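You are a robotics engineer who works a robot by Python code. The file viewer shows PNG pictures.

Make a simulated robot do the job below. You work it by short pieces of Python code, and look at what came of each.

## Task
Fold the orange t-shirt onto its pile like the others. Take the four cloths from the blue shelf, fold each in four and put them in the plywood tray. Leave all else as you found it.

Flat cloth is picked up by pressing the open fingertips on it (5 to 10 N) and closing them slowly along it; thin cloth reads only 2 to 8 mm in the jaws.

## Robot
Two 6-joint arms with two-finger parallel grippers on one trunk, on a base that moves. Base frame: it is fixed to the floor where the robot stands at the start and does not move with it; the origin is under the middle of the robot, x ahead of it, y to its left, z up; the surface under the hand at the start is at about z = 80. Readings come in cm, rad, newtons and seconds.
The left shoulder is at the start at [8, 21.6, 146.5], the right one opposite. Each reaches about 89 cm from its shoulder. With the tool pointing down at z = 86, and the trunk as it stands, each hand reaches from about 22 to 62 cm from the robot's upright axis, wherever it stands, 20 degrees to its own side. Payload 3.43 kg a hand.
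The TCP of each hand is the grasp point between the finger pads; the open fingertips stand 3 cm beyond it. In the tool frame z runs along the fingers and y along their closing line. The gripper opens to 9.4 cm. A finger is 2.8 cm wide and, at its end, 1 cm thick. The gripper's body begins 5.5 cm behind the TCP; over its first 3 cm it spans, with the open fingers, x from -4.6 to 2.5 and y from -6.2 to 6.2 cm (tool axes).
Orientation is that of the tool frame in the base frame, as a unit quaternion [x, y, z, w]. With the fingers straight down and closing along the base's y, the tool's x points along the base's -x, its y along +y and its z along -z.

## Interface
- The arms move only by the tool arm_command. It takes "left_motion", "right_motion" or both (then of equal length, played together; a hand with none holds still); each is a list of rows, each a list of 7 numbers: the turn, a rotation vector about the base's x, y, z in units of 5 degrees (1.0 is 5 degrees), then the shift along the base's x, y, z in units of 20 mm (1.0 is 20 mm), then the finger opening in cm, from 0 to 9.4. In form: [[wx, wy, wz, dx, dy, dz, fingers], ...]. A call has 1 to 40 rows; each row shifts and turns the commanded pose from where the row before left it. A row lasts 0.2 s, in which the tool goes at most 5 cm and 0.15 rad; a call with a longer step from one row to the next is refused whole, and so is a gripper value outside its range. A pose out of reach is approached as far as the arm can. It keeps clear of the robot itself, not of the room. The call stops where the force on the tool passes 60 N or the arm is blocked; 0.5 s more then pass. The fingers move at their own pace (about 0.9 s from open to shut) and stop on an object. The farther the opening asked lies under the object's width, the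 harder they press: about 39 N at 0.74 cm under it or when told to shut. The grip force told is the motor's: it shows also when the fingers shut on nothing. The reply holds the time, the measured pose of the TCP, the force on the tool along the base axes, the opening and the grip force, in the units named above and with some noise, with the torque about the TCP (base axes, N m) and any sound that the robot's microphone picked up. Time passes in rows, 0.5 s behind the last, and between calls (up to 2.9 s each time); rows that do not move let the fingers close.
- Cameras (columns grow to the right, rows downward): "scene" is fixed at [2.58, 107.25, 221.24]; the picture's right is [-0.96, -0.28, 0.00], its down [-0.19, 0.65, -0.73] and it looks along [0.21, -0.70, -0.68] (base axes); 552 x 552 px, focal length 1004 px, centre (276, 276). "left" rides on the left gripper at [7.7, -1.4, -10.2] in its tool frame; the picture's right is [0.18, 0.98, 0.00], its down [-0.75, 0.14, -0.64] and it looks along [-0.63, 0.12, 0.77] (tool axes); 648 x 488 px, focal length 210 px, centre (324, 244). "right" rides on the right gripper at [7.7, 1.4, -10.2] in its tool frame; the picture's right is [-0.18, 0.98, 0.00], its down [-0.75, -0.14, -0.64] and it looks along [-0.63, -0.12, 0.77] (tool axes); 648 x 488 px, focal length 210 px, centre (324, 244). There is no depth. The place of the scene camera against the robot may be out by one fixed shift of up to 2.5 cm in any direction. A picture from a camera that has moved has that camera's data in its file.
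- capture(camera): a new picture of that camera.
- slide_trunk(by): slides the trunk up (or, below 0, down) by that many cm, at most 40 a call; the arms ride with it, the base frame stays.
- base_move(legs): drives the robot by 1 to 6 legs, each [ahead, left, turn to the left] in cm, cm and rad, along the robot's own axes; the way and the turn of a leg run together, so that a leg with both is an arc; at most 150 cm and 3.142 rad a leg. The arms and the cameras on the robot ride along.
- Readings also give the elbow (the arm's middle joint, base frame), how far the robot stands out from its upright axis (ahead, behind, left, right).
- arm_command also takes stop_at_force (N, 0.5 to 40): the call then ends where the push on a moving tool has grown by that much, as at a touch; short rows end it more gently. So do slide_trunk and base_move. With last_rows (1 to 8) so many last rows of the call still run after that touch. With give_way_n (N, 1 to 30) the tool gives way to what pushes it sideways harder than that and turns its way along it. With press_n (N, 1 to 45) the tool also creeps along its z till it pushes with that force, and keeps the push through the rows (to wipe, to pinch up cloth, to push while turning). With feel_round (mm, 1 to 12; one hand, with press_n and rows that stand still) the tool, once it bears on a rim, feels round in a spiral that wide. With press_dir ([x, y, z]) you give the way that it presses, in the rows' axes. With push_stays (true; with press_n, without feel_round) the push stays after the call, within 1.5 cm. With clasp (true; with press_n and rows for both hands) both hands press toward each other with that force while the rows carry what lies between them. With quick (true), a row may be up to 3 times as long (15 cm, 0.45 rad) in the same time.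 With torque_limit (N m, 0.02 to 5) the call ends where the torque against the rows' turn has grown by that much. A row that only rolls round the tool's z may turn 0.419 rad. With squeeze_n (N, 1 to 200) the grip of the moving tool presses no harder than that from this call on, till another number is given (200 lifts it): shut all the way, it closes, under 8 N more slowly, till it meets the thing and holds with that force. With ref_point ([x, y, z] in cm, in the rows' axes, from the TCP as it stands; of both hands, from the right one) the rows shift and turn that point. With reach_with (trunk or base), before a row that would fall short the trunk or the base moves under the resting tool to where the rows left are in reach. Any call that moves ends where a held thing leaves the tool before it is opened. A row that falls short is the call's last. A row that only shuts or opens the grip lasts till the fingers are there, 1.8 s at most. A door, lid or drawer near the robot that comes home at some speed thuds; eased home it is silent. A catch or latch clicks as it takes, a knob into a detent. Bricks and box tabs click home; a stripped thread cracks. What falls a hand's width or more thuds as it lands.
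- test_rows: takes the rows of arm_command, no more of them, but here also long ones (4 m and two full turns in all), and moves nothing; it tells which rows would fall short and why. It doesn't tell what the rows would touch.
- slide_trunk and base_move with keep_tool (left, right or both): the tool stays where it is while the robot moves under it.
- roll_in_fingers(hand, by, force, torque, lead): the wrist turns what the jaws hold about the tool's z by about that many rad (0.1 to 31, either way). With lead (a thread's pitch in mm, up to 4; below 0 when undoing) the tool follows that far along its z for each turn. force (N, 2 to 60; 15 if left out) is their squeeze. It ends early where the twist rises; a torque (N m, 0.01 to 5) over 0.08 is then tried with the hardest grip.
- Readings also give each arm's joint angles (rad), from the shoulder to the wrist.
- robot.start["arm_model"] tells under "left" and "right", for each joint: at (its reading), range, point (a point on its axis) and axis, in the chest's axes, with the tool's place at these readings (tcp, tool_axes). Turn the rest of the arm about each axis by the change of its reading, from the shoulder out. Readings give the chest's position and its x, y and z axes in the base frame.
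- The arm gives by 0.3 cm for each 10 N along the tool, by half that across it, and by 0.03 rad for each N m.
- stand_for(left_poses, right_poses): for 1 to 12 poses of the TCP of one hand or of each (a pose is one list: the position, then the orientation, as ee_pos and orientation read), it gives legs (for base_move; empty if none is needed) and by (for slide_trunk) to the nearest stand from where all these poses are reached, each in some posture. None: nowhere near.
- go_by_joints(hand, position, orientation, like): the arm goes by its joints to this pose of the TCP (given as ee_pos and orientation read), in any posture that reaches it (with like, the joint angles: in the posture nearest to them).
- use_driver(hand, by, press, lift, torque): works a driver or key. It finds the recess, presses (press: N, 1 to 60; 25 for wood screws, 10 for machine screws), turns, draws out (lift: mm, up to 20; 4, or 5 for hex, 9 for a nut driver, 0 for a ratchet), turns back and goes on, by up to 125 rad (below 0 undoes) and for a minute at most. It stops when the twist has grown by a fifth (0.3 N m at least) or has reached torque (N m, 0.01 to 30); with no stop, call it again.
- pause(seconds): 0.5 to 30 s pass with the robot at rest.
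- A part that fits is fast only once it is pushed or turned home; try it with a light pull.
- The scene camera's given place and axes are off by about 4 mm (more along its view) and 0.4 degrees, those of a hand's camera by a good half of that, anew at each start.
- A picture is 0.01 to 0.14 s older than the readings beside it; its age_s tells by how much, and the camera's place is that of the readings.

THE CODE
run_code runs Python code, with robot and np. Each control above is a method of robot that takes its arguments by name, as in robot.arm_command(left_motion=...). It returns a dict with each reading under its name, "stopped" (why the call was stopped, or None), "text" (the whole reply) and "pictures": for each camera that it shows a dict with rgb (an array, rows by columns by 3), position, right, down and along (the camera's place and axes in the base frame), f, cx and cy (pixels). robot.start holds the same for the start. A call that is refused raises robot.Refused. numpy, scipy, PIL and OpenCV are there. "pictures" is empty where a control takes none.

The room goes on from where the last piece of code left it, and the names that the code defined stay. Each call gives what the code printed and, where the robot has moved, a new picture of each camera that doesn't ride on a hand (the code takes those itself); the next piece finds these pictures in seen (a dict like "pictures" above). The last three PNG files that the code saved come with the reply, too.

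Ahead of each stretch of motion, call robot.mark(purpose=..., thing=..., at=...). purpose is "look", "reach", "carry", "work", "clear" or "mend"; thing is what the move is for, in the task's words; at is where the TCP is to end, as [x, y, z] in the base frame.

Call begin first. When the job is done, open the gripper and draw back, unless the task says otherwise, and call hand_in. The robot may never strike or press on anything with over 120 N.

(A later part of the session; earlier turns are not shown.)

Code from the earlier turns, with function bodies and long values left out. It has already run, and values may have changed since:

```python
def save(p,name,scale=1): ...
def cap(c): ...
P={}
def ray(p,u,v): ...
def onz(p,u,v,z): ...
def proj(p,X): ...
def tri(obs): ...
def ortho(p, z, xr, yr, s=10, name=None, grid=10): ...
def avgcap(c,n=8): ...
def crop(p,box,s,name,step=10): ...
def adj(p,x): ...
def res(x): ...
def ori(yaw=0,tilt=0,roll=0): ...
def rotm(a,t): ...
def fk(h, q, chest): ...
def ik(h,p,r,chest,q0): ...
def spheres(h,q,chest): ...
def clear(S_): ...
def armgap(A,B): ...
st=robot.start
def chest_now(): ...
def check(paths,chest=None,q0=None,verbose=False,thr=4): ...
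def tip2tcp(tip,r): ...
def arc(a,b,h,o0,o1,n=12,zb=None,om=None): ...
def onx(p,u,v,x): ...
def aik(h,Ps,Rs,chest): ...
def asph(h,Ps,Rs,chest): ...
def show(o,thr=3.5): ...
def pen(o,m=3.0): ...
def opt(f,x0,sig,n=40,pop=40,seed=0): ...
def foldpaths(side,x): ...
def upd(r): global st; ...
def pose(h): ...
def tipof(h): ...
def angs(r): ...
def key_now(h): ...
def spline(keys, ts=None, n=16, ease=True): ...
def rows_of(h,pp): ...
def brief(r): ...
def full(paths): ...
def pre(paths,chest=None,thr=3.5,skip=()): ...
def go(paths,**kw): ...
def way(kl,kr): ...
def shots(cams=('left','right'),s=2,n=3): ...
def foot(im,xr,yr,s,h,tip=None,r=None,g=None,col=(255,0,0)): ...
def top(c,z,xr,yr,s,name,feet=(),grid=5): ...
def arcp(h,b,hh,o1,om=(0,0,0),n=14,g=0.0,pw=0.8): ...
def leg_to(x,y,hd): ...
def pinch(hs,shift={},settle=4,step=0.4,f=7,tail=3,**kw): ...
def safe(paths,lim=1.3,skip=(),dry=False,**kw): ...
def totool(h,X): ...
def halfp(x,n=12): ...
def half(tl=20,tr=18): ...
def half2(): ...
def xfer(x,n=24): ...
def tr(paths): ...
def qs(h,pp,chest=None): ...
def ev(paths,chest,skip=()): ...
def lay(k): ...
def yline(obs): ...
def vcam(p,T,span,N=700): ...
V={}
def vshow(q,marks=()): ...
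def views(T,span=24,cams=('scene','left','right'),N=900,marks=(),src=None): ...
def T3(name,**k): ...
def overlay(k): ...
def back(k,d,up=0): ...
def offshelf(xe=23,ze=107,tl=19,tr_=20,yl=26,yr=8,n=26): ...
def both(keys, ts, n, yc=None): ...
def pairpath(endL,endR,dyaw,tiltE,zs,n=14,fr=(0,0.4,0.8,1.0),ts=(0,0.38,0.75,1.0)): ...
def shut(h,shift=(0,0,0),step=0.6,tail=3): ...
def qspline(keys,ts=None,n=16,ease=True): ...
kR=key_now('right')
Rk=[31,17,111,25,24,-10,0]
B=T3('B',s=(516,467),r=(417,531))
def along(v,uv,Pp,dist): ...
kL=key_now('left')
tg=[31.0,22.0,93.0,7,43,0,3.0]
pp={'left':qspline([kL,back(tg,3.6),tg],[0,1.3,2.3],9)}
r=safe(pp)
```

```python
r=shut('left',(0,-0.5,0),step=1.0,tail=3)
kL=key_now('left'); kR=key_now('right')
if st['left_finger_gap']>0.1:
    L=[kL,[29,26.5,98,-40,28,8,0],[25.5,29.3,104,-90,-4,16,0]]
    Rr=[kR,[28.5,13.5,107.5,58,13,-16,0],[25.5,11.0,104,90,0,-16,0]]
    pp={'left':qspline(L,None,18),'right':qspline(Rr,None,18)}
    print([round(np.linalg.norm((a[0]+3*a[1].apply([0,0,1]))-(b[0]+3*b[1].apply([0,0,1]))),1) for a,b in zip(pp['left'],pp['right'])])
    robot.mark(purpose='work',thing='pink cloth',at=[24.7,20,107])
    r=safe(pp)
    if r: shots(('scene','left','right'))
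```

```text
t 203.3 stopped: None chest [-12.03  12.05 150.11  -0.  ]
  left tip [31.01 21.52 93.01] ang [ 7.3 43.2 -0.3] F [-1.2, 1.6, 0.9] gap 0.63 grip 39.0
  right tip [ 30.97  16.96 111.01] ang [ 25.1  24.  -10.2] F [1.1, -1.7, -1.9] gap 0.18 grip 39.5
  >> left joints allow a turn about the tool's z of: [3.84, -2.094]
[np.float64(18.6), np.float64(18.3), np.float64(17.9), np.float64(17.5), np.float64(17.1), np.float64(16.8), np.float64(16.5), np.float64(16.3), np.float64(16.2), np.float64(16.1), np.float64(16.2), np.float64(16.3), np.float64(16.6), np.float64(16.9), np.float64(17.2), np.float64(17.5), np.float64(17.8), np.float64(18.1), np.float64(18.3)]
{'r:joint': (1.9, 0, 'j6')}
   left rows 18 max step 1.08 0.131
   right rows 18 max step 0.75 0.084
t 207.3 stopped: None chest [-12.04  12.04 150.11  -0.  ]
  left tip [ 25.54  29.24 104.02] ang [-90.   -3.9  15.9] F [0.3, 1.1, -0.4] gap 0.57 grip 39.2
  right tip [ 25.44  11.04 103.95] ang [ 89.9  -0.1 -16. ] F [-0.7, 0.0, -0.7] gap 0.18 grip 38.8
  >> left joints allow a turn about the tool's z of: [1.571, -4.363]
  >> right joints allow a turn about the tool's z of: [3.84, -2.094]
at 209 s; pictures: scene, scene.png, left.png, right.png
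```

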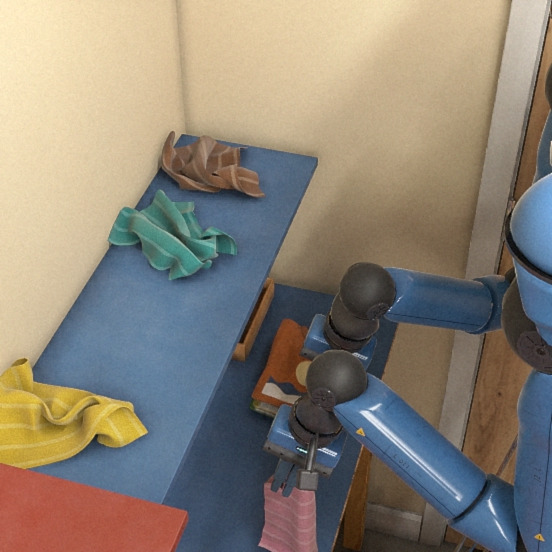

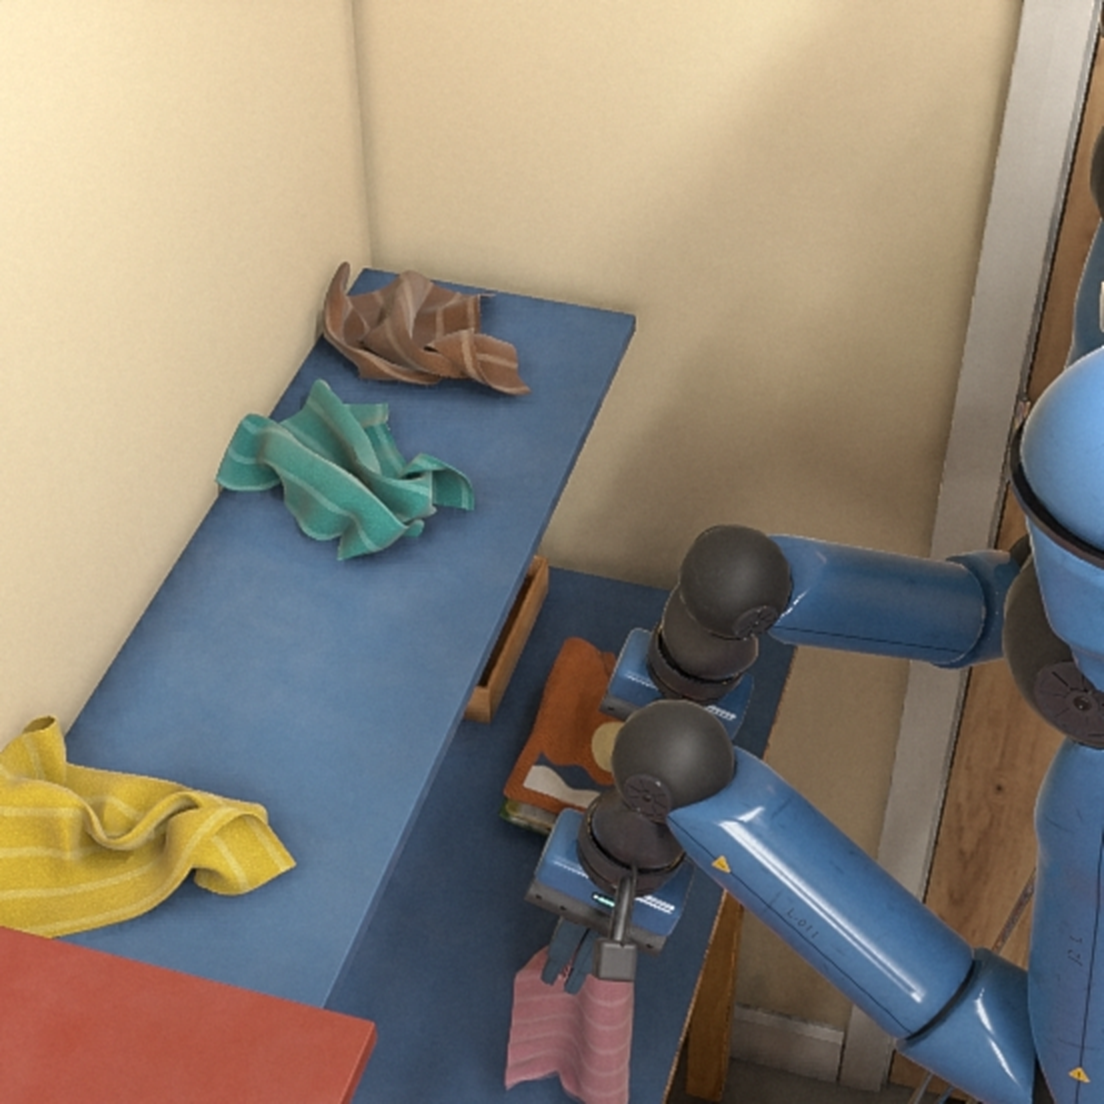

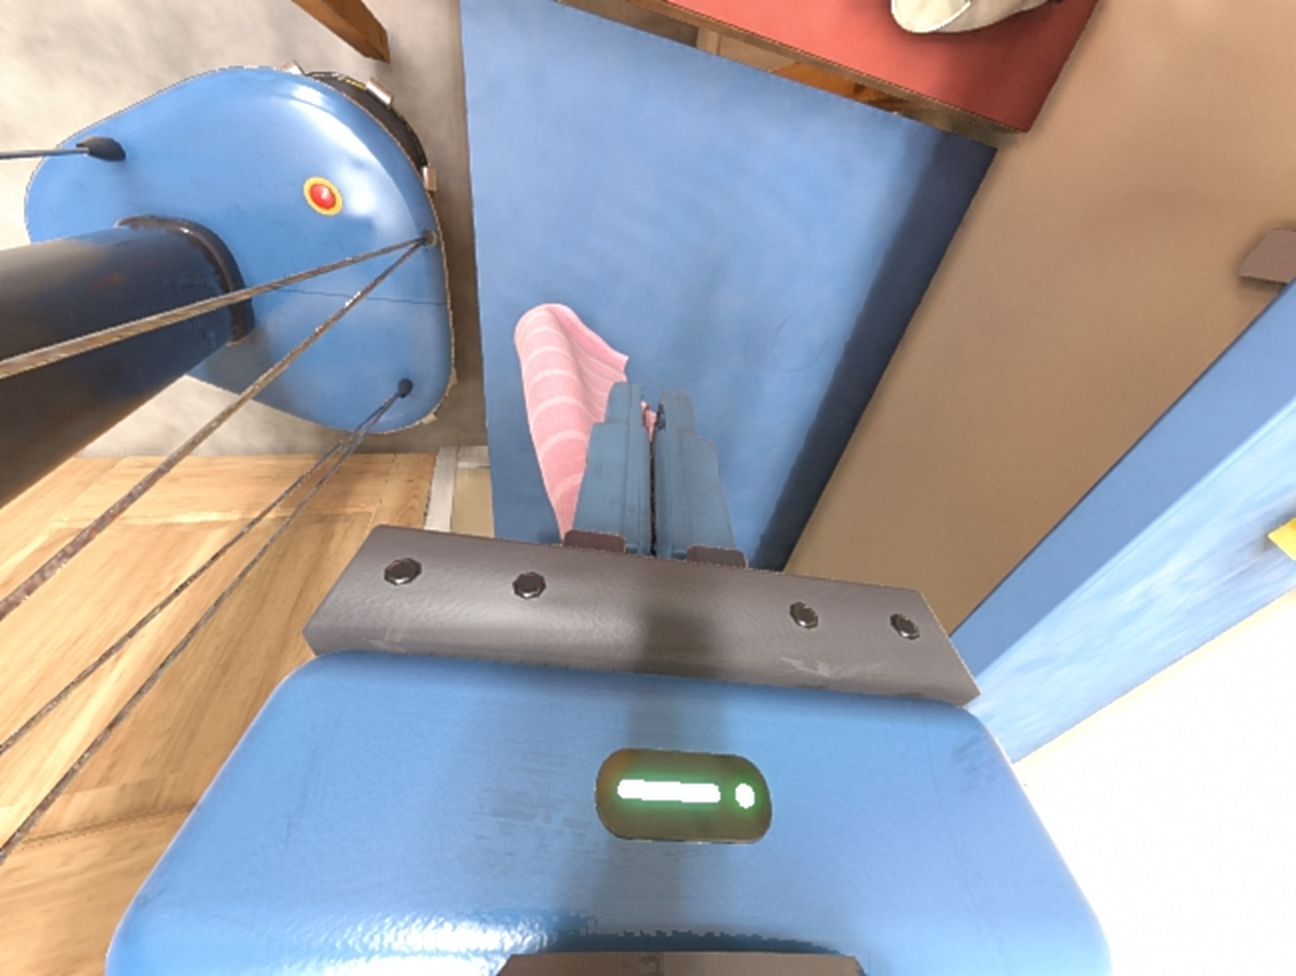

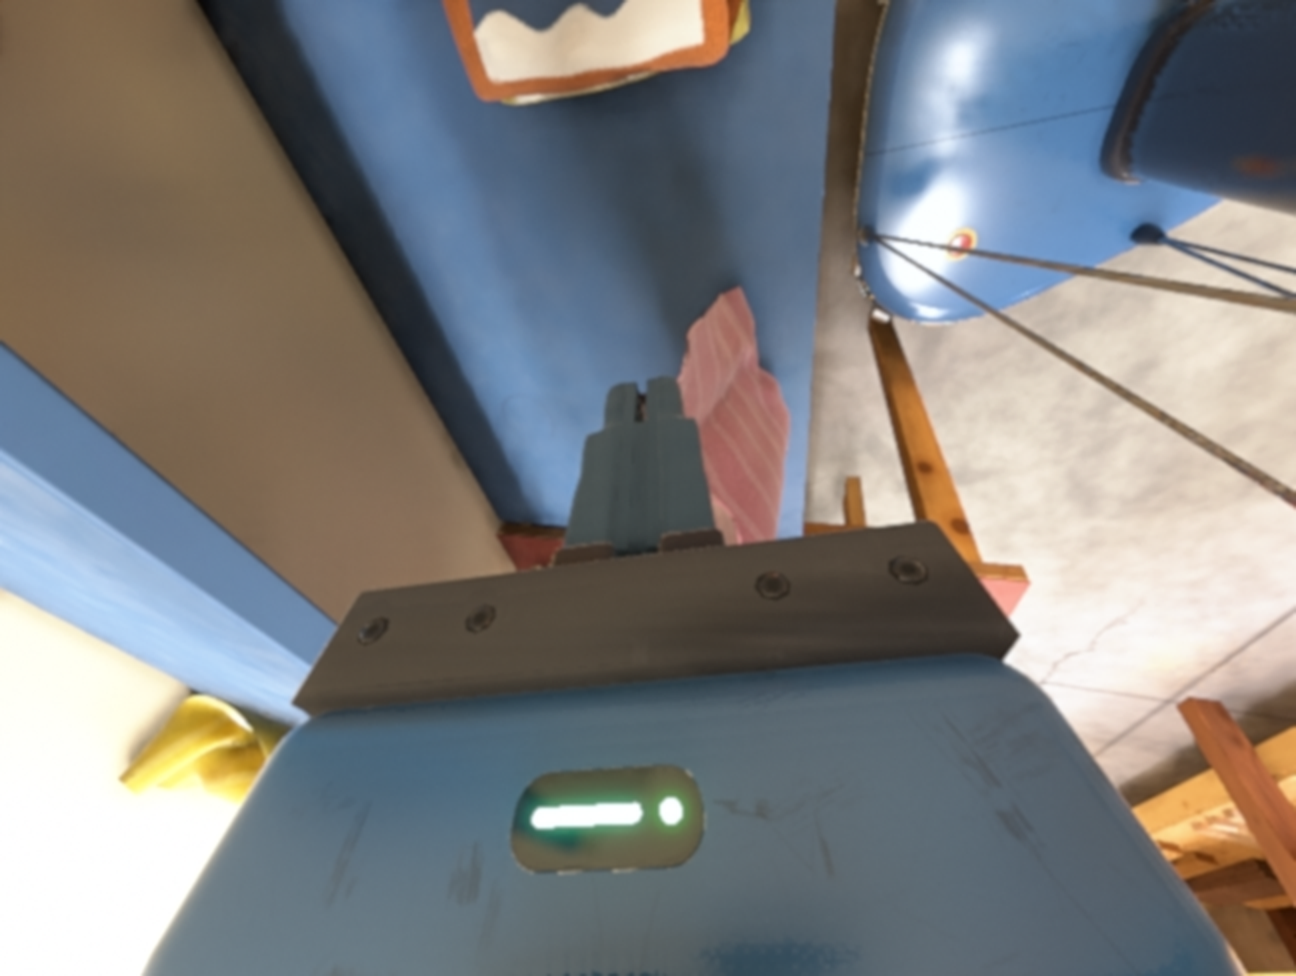

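```python
shots(('scene','left','right'),n=8)
crop(P['scene'],(240,440,340,552),9,'a.png'); crop(P['left'],(240,130,400,300),6,'b.png'); crop(P['right'],(280,130,420,300),6,'c.png')
```

```text
at 210 s; pictures: a.png, b.png, c.png
```

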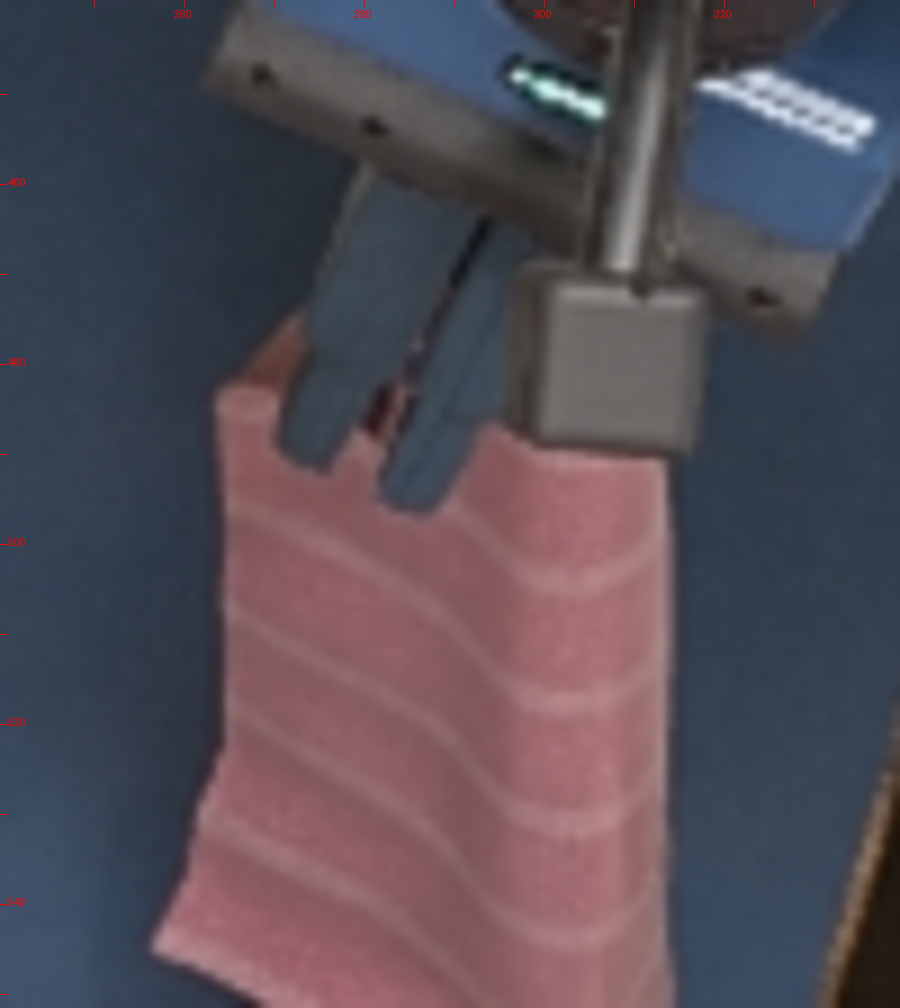

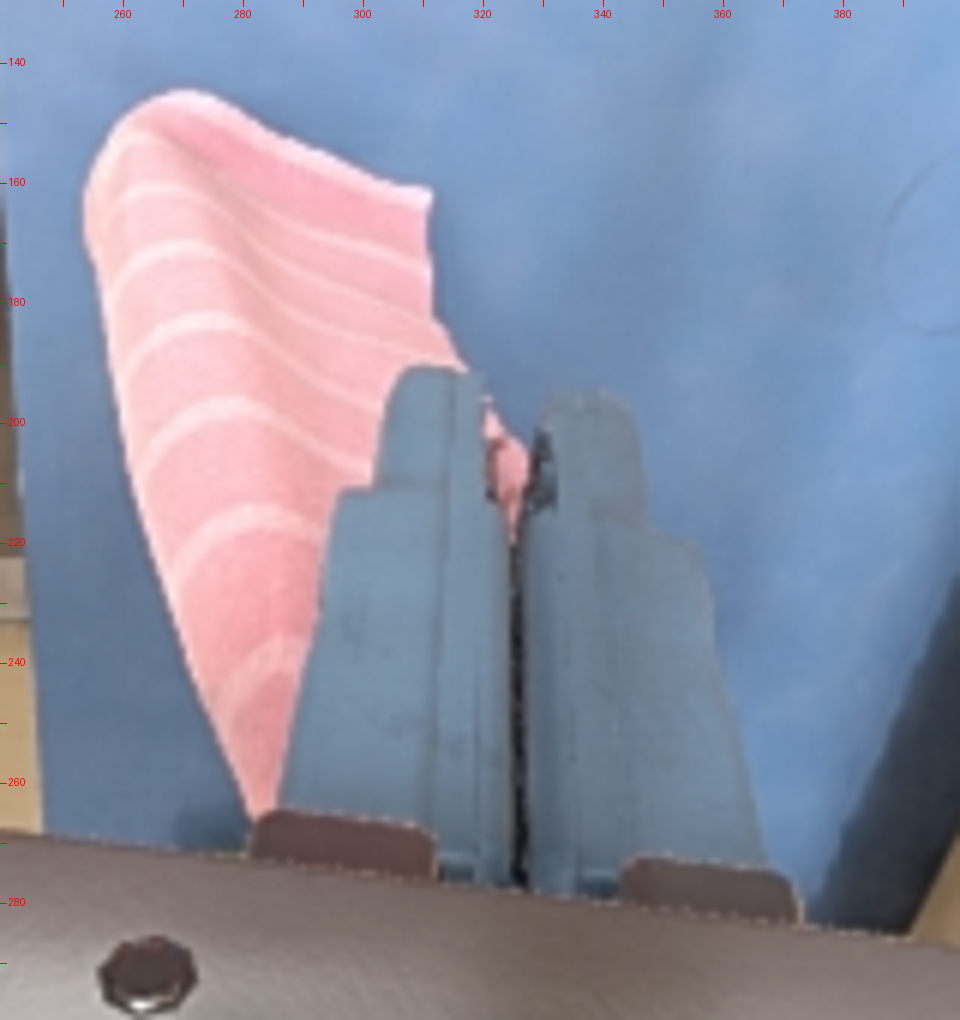

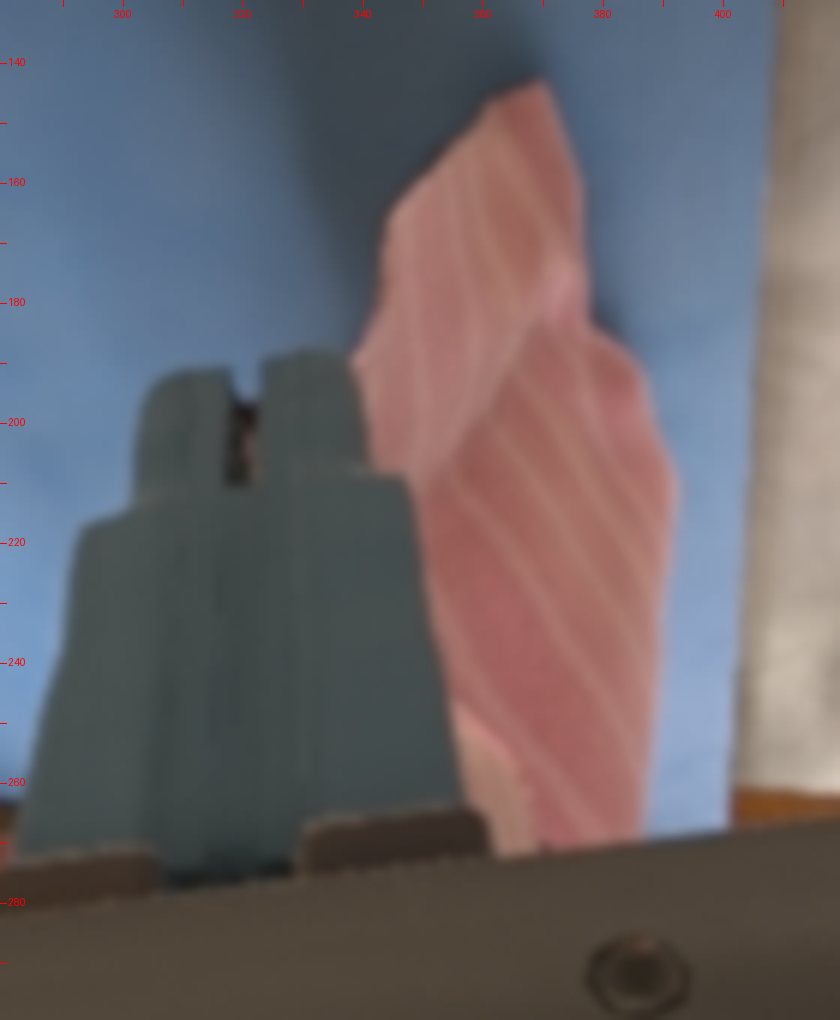

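```python
kL=key_now('left'); kR=key_now('right')
pp={'left':qspline([kL,[26,31.6,104,-90,-20,20,0]],None,7),'right':qspline([kR,[26,10.6,104,90,0,-16,0]],None,7)}
r=safe(pp,stop_at_force=6)
if r:
    shots(('scene','left','right'),n=4); crop(P['scene'],(230,420,350,552),8,'a.png'); crop(P['left'],(240,130,400,300),6,'b.png'); crop(P['right'],(260,110,420,300),5,'c.png')
```

```text
{'r:joint': (2.5, 0, 'j6')}
   left rows 7 max step 0.3 0.054
   right rows 7 max step 0.13 0.0
t 212.3 stopped: None chest [-12.03  12.03 150.11  -0.  ]
  left tip [ 25.97  31.62 103.99] ang [-90.1 -20.   20. ] F [-1.2, -0.1, -0.1] gap 0.57 grip 39.0
  right tip [ 26.05  10.52 104.01] ang [ 89.8  -0.1 -16. ] F [1.0, -0.6, -1.5] gap 0.18 grip 39.9
  >> left joints allow a turn about the tool's z of: [1.571, -4.363]
  >> right joints allow a turn about the tool's z of: [3.84, -1.92]
at 214 s; pictures: scene, a.png, b.png, c.png
```

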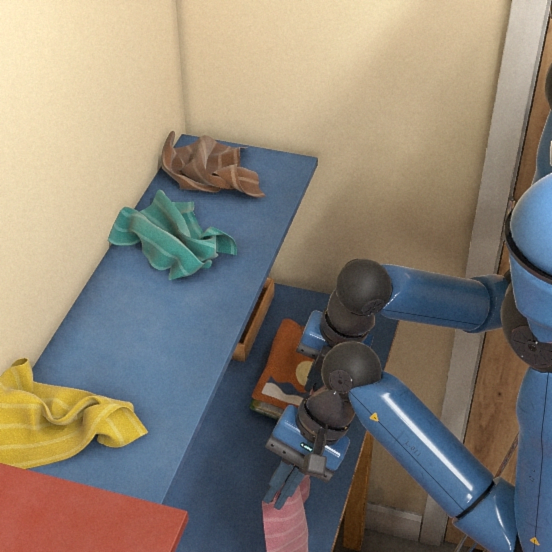

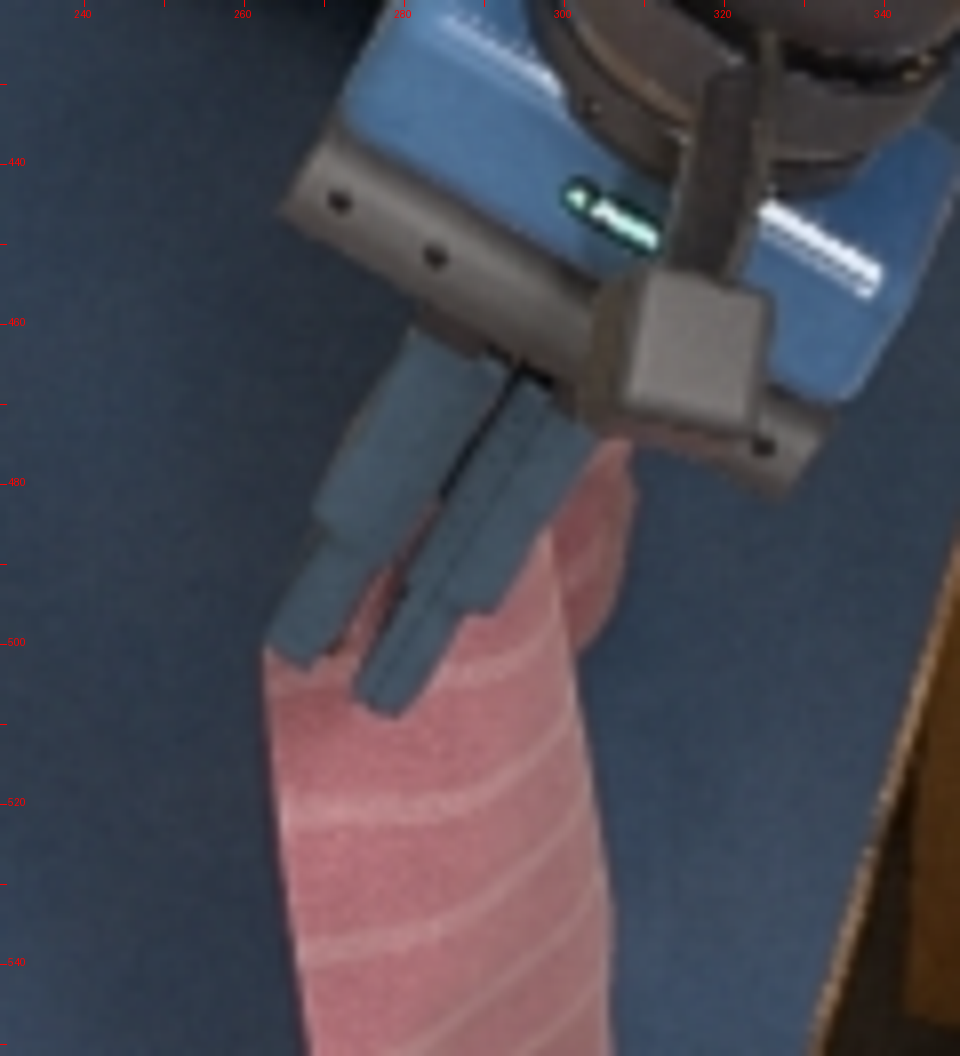

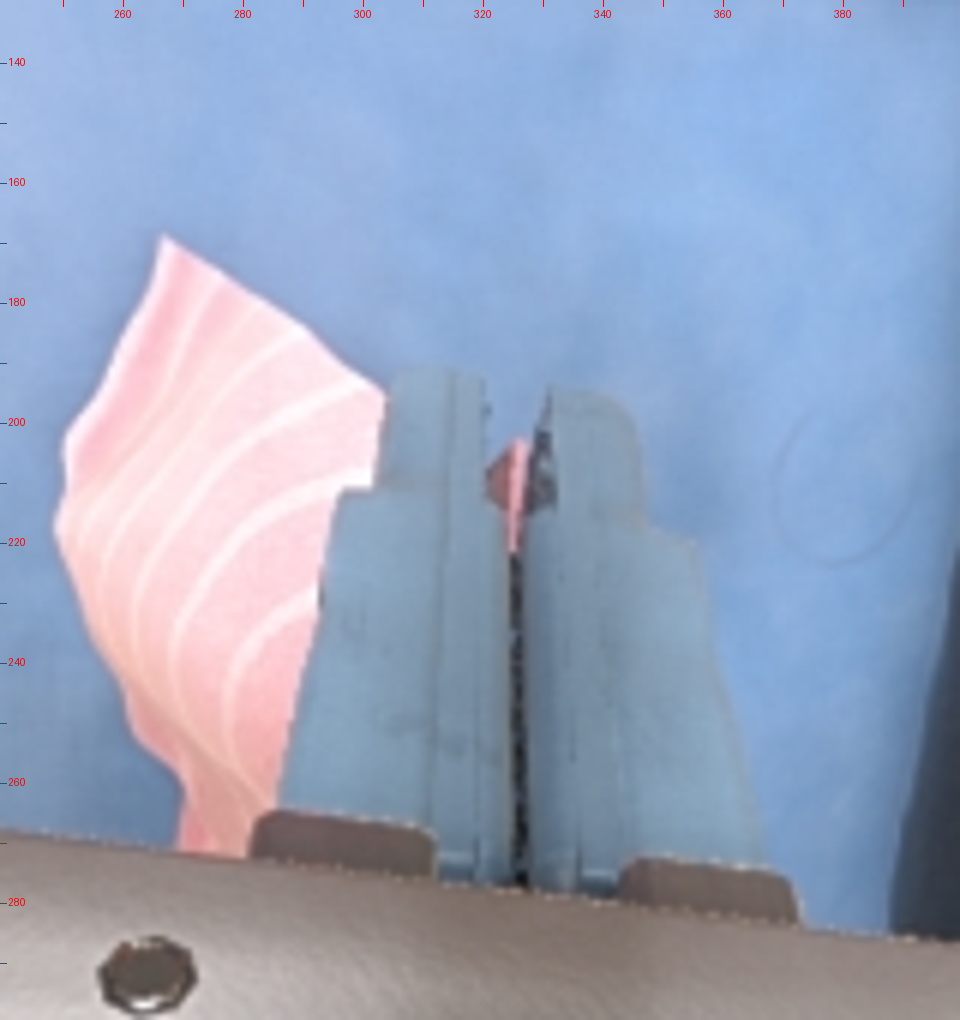

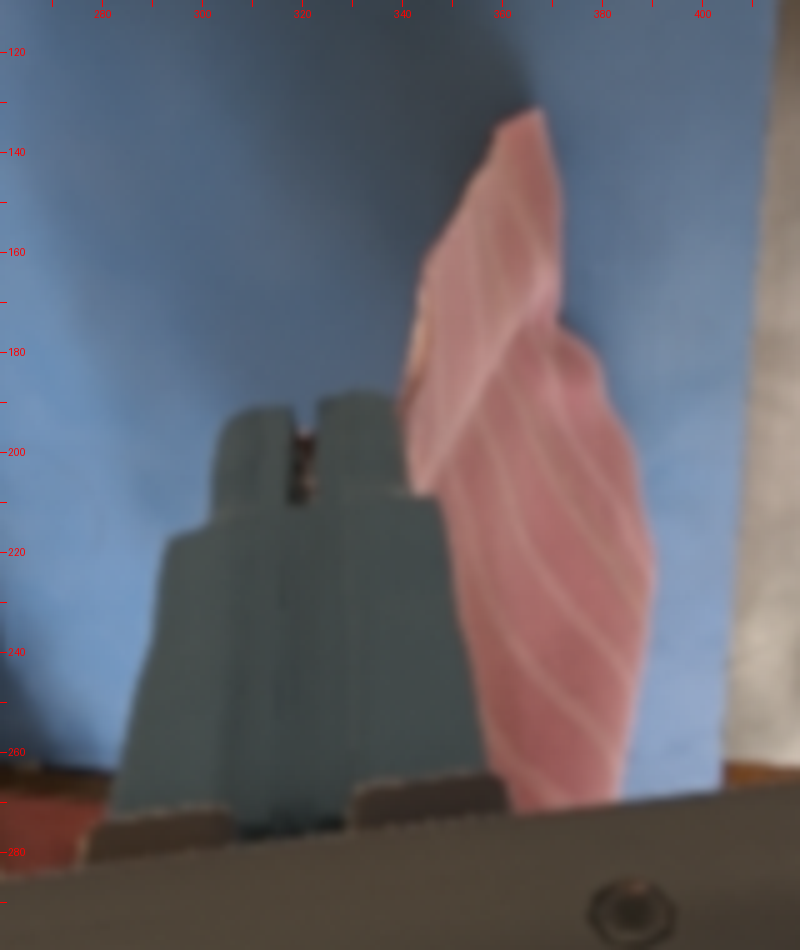

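```python
kL=key_now('left'); kR=key_now('right')
L=[kL,[20,32.3,103.3,-90,-20,16,0],[16.0,32.6,100,-90,-20,10,0]]
Rr=[kR,[20,10.0,103.3,90,0,-15,0],[16.0,9.9,100,90,0,-10,0]]
pp={'left':qspline(L,None,10),'right':qspline(Rr,None,10)}
robot.mark(purpose='carry',thing='pink cloth',at=[15.5,21,103])
r=safe(pp)
if r: shots(('scene','left','right'),n=4)
```

```text
{'l:joint': (3.0, 7, 'j6'), 'r:joint': (2.3, 4, 'j6'), 'r:in:joint': (2.3, 10, 'j1')}
   left rows 10 max step 1.37 0.025
   right rows 10 max step 1.42 0.022
t 216.0 stopped: None chest [-12.04  12.04 150.11  -0.  ]
  left tip [16.01 32.56 99.98] ang [-89.9 -20.1  10.4] F [1.1, -1.9, 1.1] gap 0.57 grip 39.5
  right tip [ 16.02   9.95 100.03] ang [90.3  0.3 -9.7] F [-0.6, 2.6, -0.6] gap 0.18 grip 38.7
  >> left joints allow a turn about the tool's z of: [1.745, -4.189]
  >> right joints allow a turn about the tool's z of: [3.665, -2.269]
at 216 s; pictures: scene, scene.png, left.png, right.png
```

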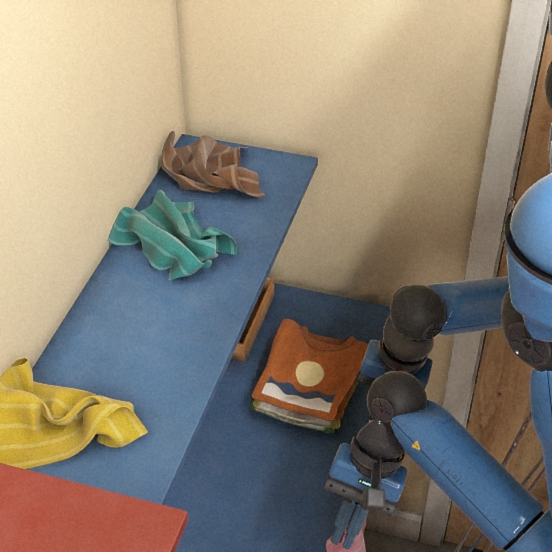

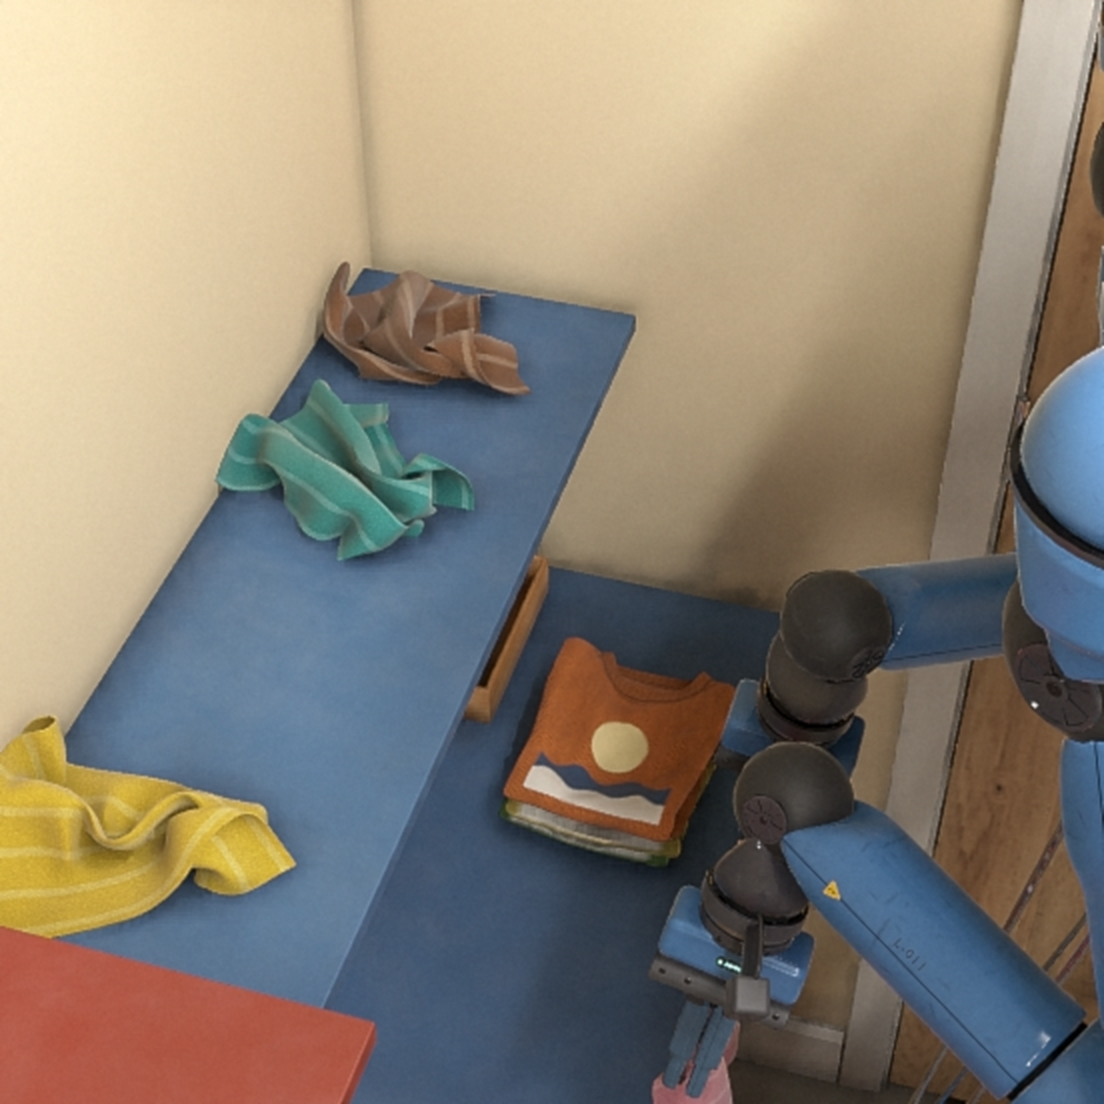

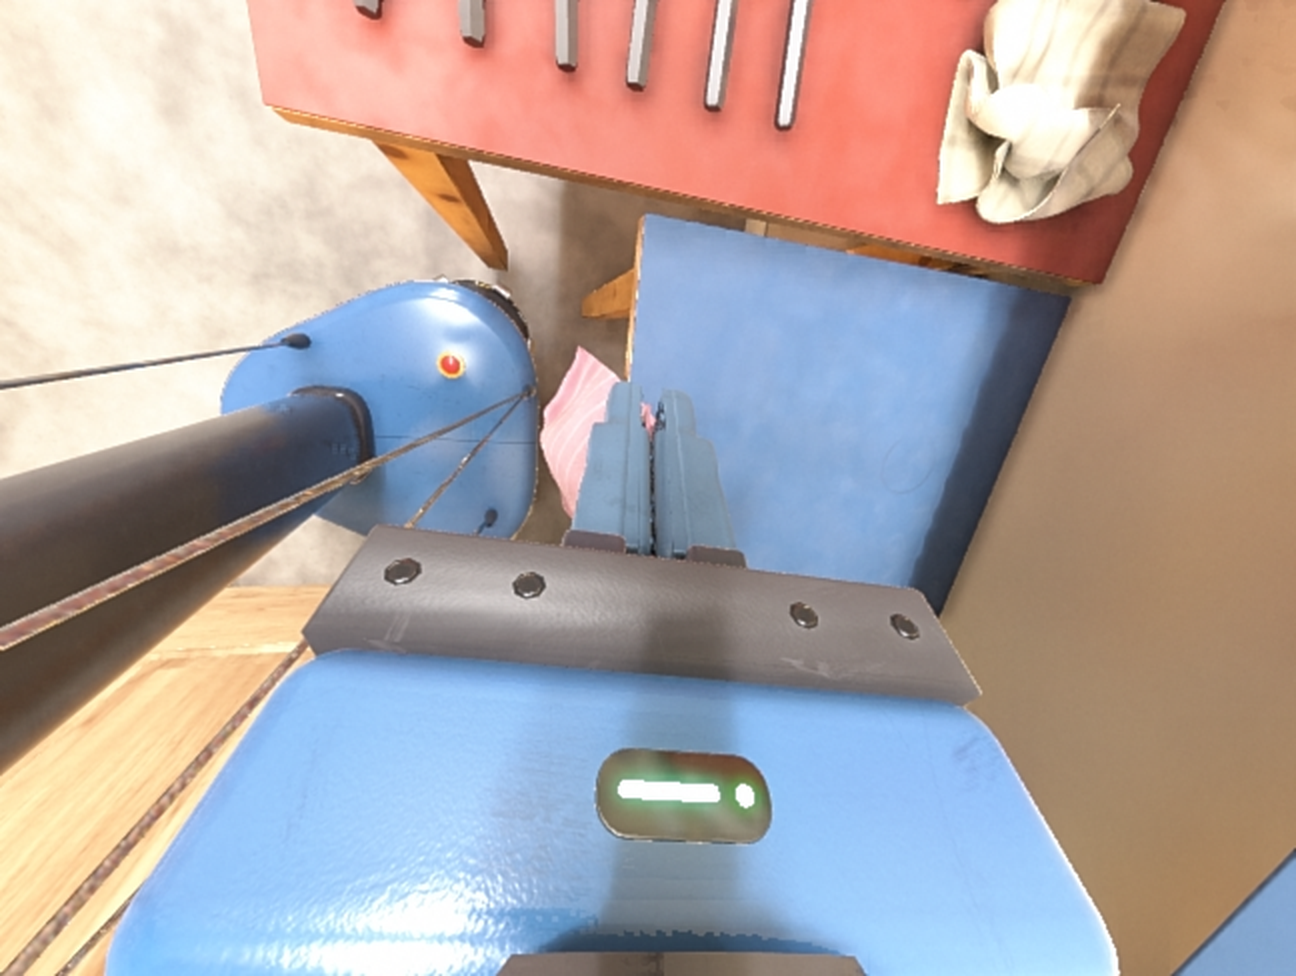

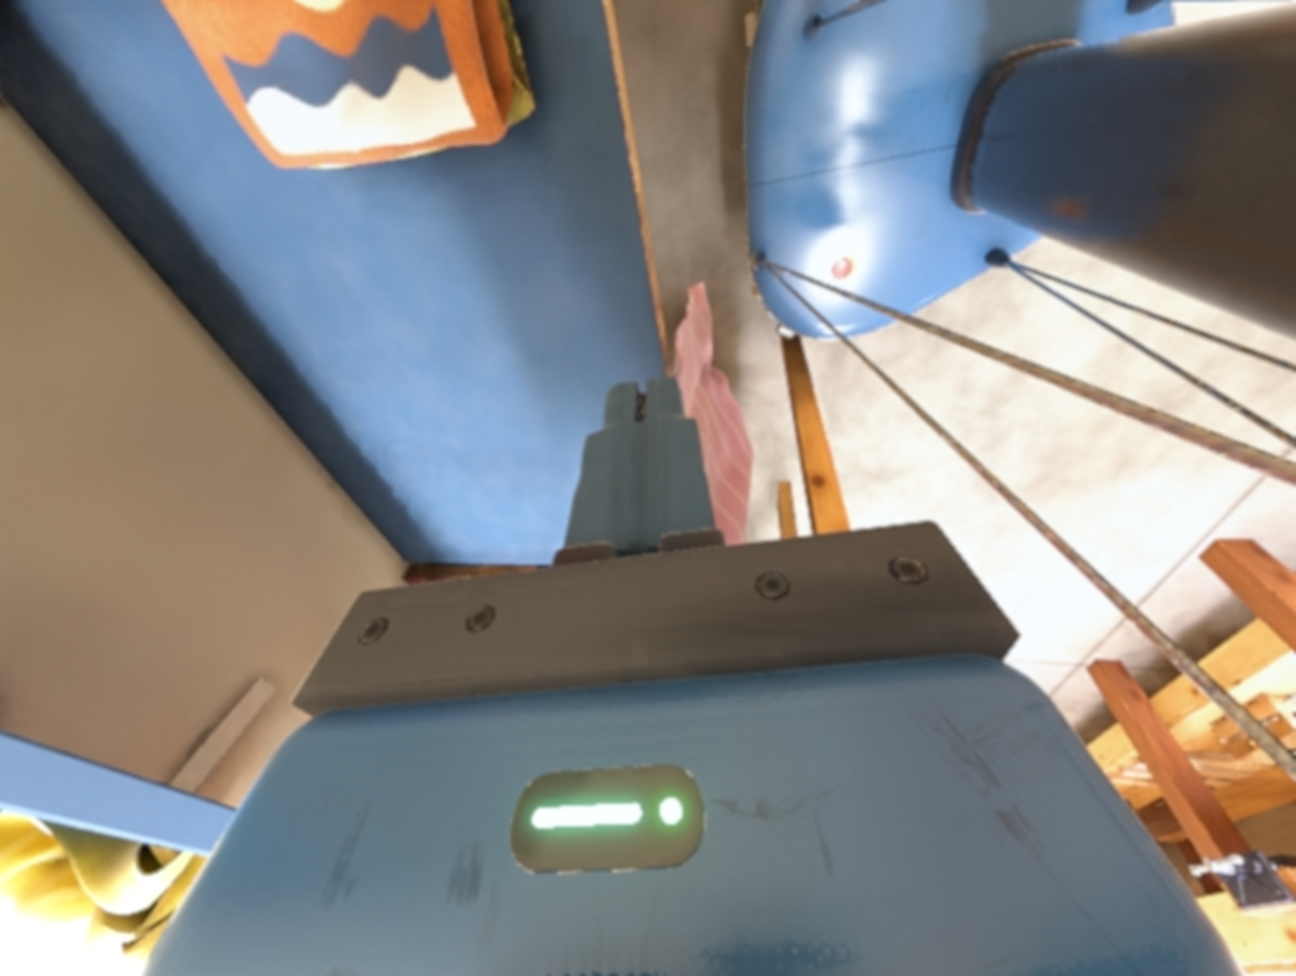

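```python
kL=key_now('left'); kR=key_now('right')
ks=[[15.8,93,5],[18.8,87.5,6],[27,85.2,12],[42.5,84.6,27]]
L=[kL]+[[x,32.4,z,-90,-20,ro,0] for x,z,ro in ks]
Rr=[kR]+[[x,10.0,z,90,0,-ro,0] for x,z,ro in ks]
ts=[0,0.9,1.7,2.7,4.5]
pp={'left':qspline(L,ts,24),'right':qspline(Rr,ts,24)}
robot.mark(purpose='work',thing='pink cloth',at=[41,21,87.3])
r=safe(pp)
if r:
    shots(('scene','left','right'),n=4)
    a=top('scene',80.2,(15,50),(0,40),22,'a.png'); b=top('left',80.2,(15,50),(0,40),22,'b.png'); c=top('right',80.2,(15,50),(0,40),22,'c.png')
```

```text
{'l:joint': (3.2, 0, 'j6'), 'r:joint': (3.0, 0, 'j6'), 'r:in:joint': (2.5, 0, 'j1')}
   left rows 24 max step 2.22 0.031
   right rows 24 max step 2.22 0.031
t 221.6 stopped: None chest [-11.99  12.05 150.11  -0.  ]
  left tip [42.54 32.39 84.57] ang [-90.  -19.9  26.6] F [-1.6, -2.1, 0.6] gap 0.57 grip 38.8
  right tip [42.59  9.96 84.64] ang [ 89.8  -0.1 -26.7] F [0.4, 2.7, -2.7] gap 0.18 grip 39.4
  >> left joints allow a turn about the tool's z of: [1.745, -4.189]
  >> right joints allow a turn about the tool's z of: [3.84, -1.92]
at 222 s; pictures: scene, a.png, b.png, c.png
```

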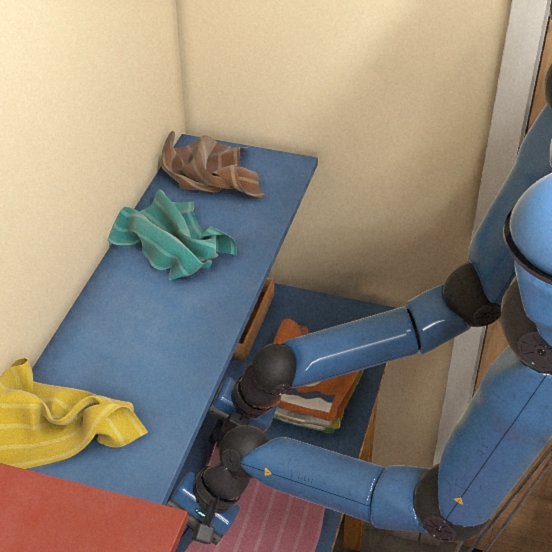

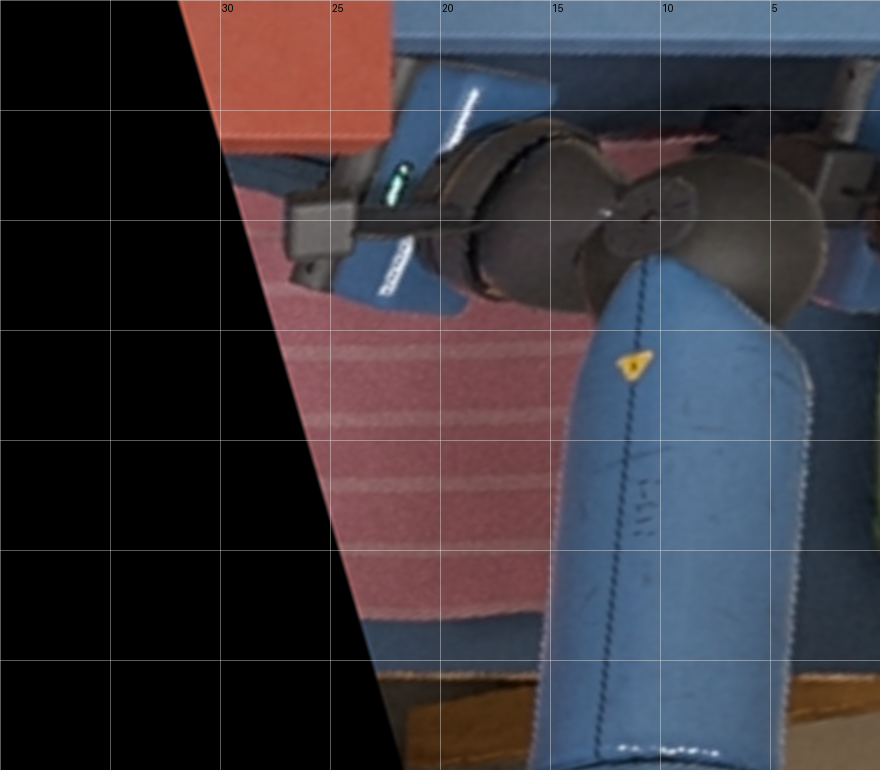

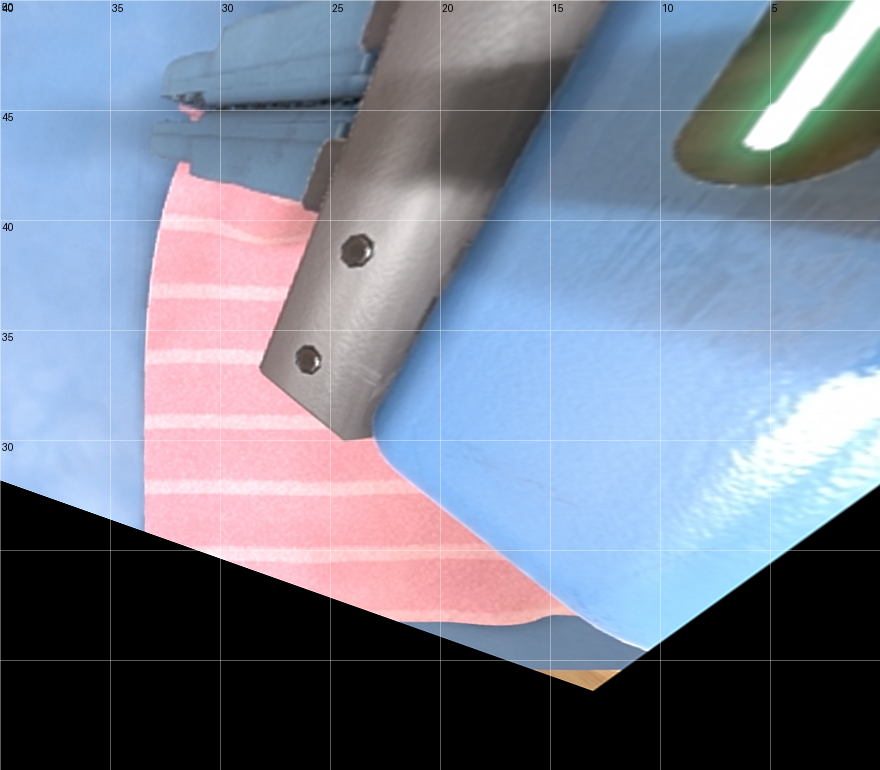

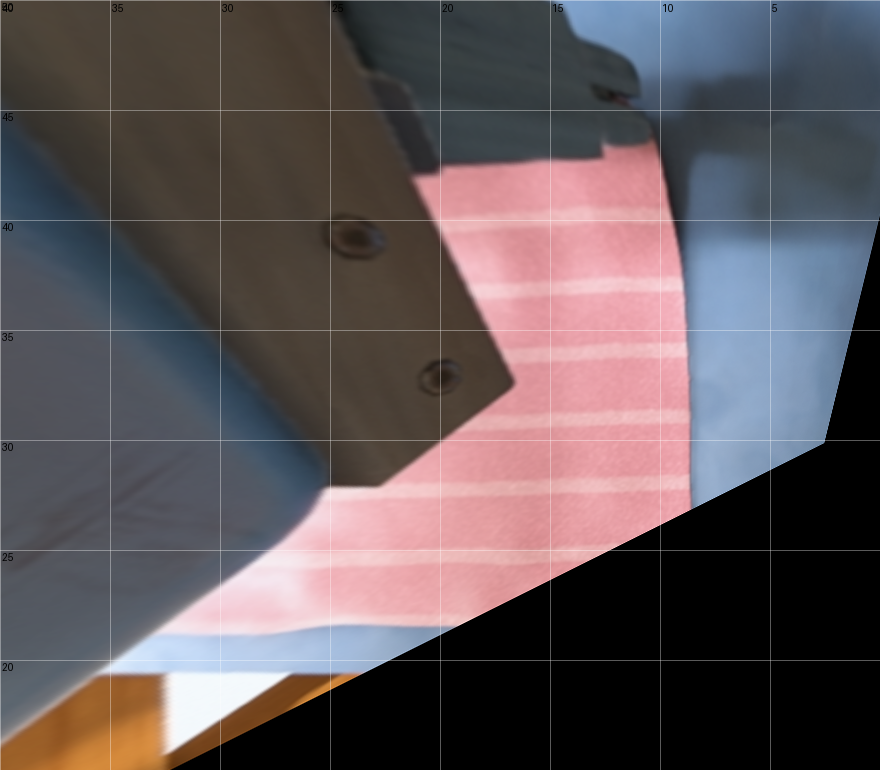

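```python
kL=key_now('left'); kR=key_now('right')
L=[kL,[33.5,32.4,86.6,-90,-20,27,0],[26,32.3,84.8,-90,-20,31,0],[23.1,32.3,82.0,-90,-20,33,0]]
Rr=[kR,[33.5,10.0,86.6,90,0,-27,0],[26.1,10.0,84.6,90,0,-31,0],[23.2,10.0,81.6,90,0,-33,0]]
ts=[0,1,1.85,2.4]
pp={'left':qspline(L,ts,16),'right':qspline(Rr,ts,16)}
robot.mark(purpose='work',thing='pink cloth',at=[21.5,21,84.3])
r=safe(pp,skip=('table',))
if r:
    shots(('scene','left','right'),n=4)
    a=top('scene',80.5,(15,40),(2,40),24,'a.png'); b=top('left',80.5,(15,40),(2,40),24,'b.png'); c=top('right',80.5,(15,40),(2,40),24,'c.png')
```

```text
{'r:in:joint': (1.3, 16, 'j1')}
   left rows 16 max step 1.96 0.02
   right rows 16 max step 1.94 0.02
t 225.3 stopped: None chest [-12.04  12.04 150.11  -0.  ]
  left tip [23.01 32.31 82.07] ang [-89.8 -20.   33.4] F [-0.2, -0.2, 1.9] gap 0.57 grip 39.0
  right tip [23.12 10.03 81.57] ang [ 90.1   0.1 -33.3] F [1.7, 1.2, -0.4] gap 0.18 grip 38.9
  >> left joints allow a turn about the tool's z of: [2.094, -3.665]
  >> right joints allow a turn about the tool's z of: [3.316, -2.618]
at 225 s; pictures: scene, a.png, b.png, c.png
```

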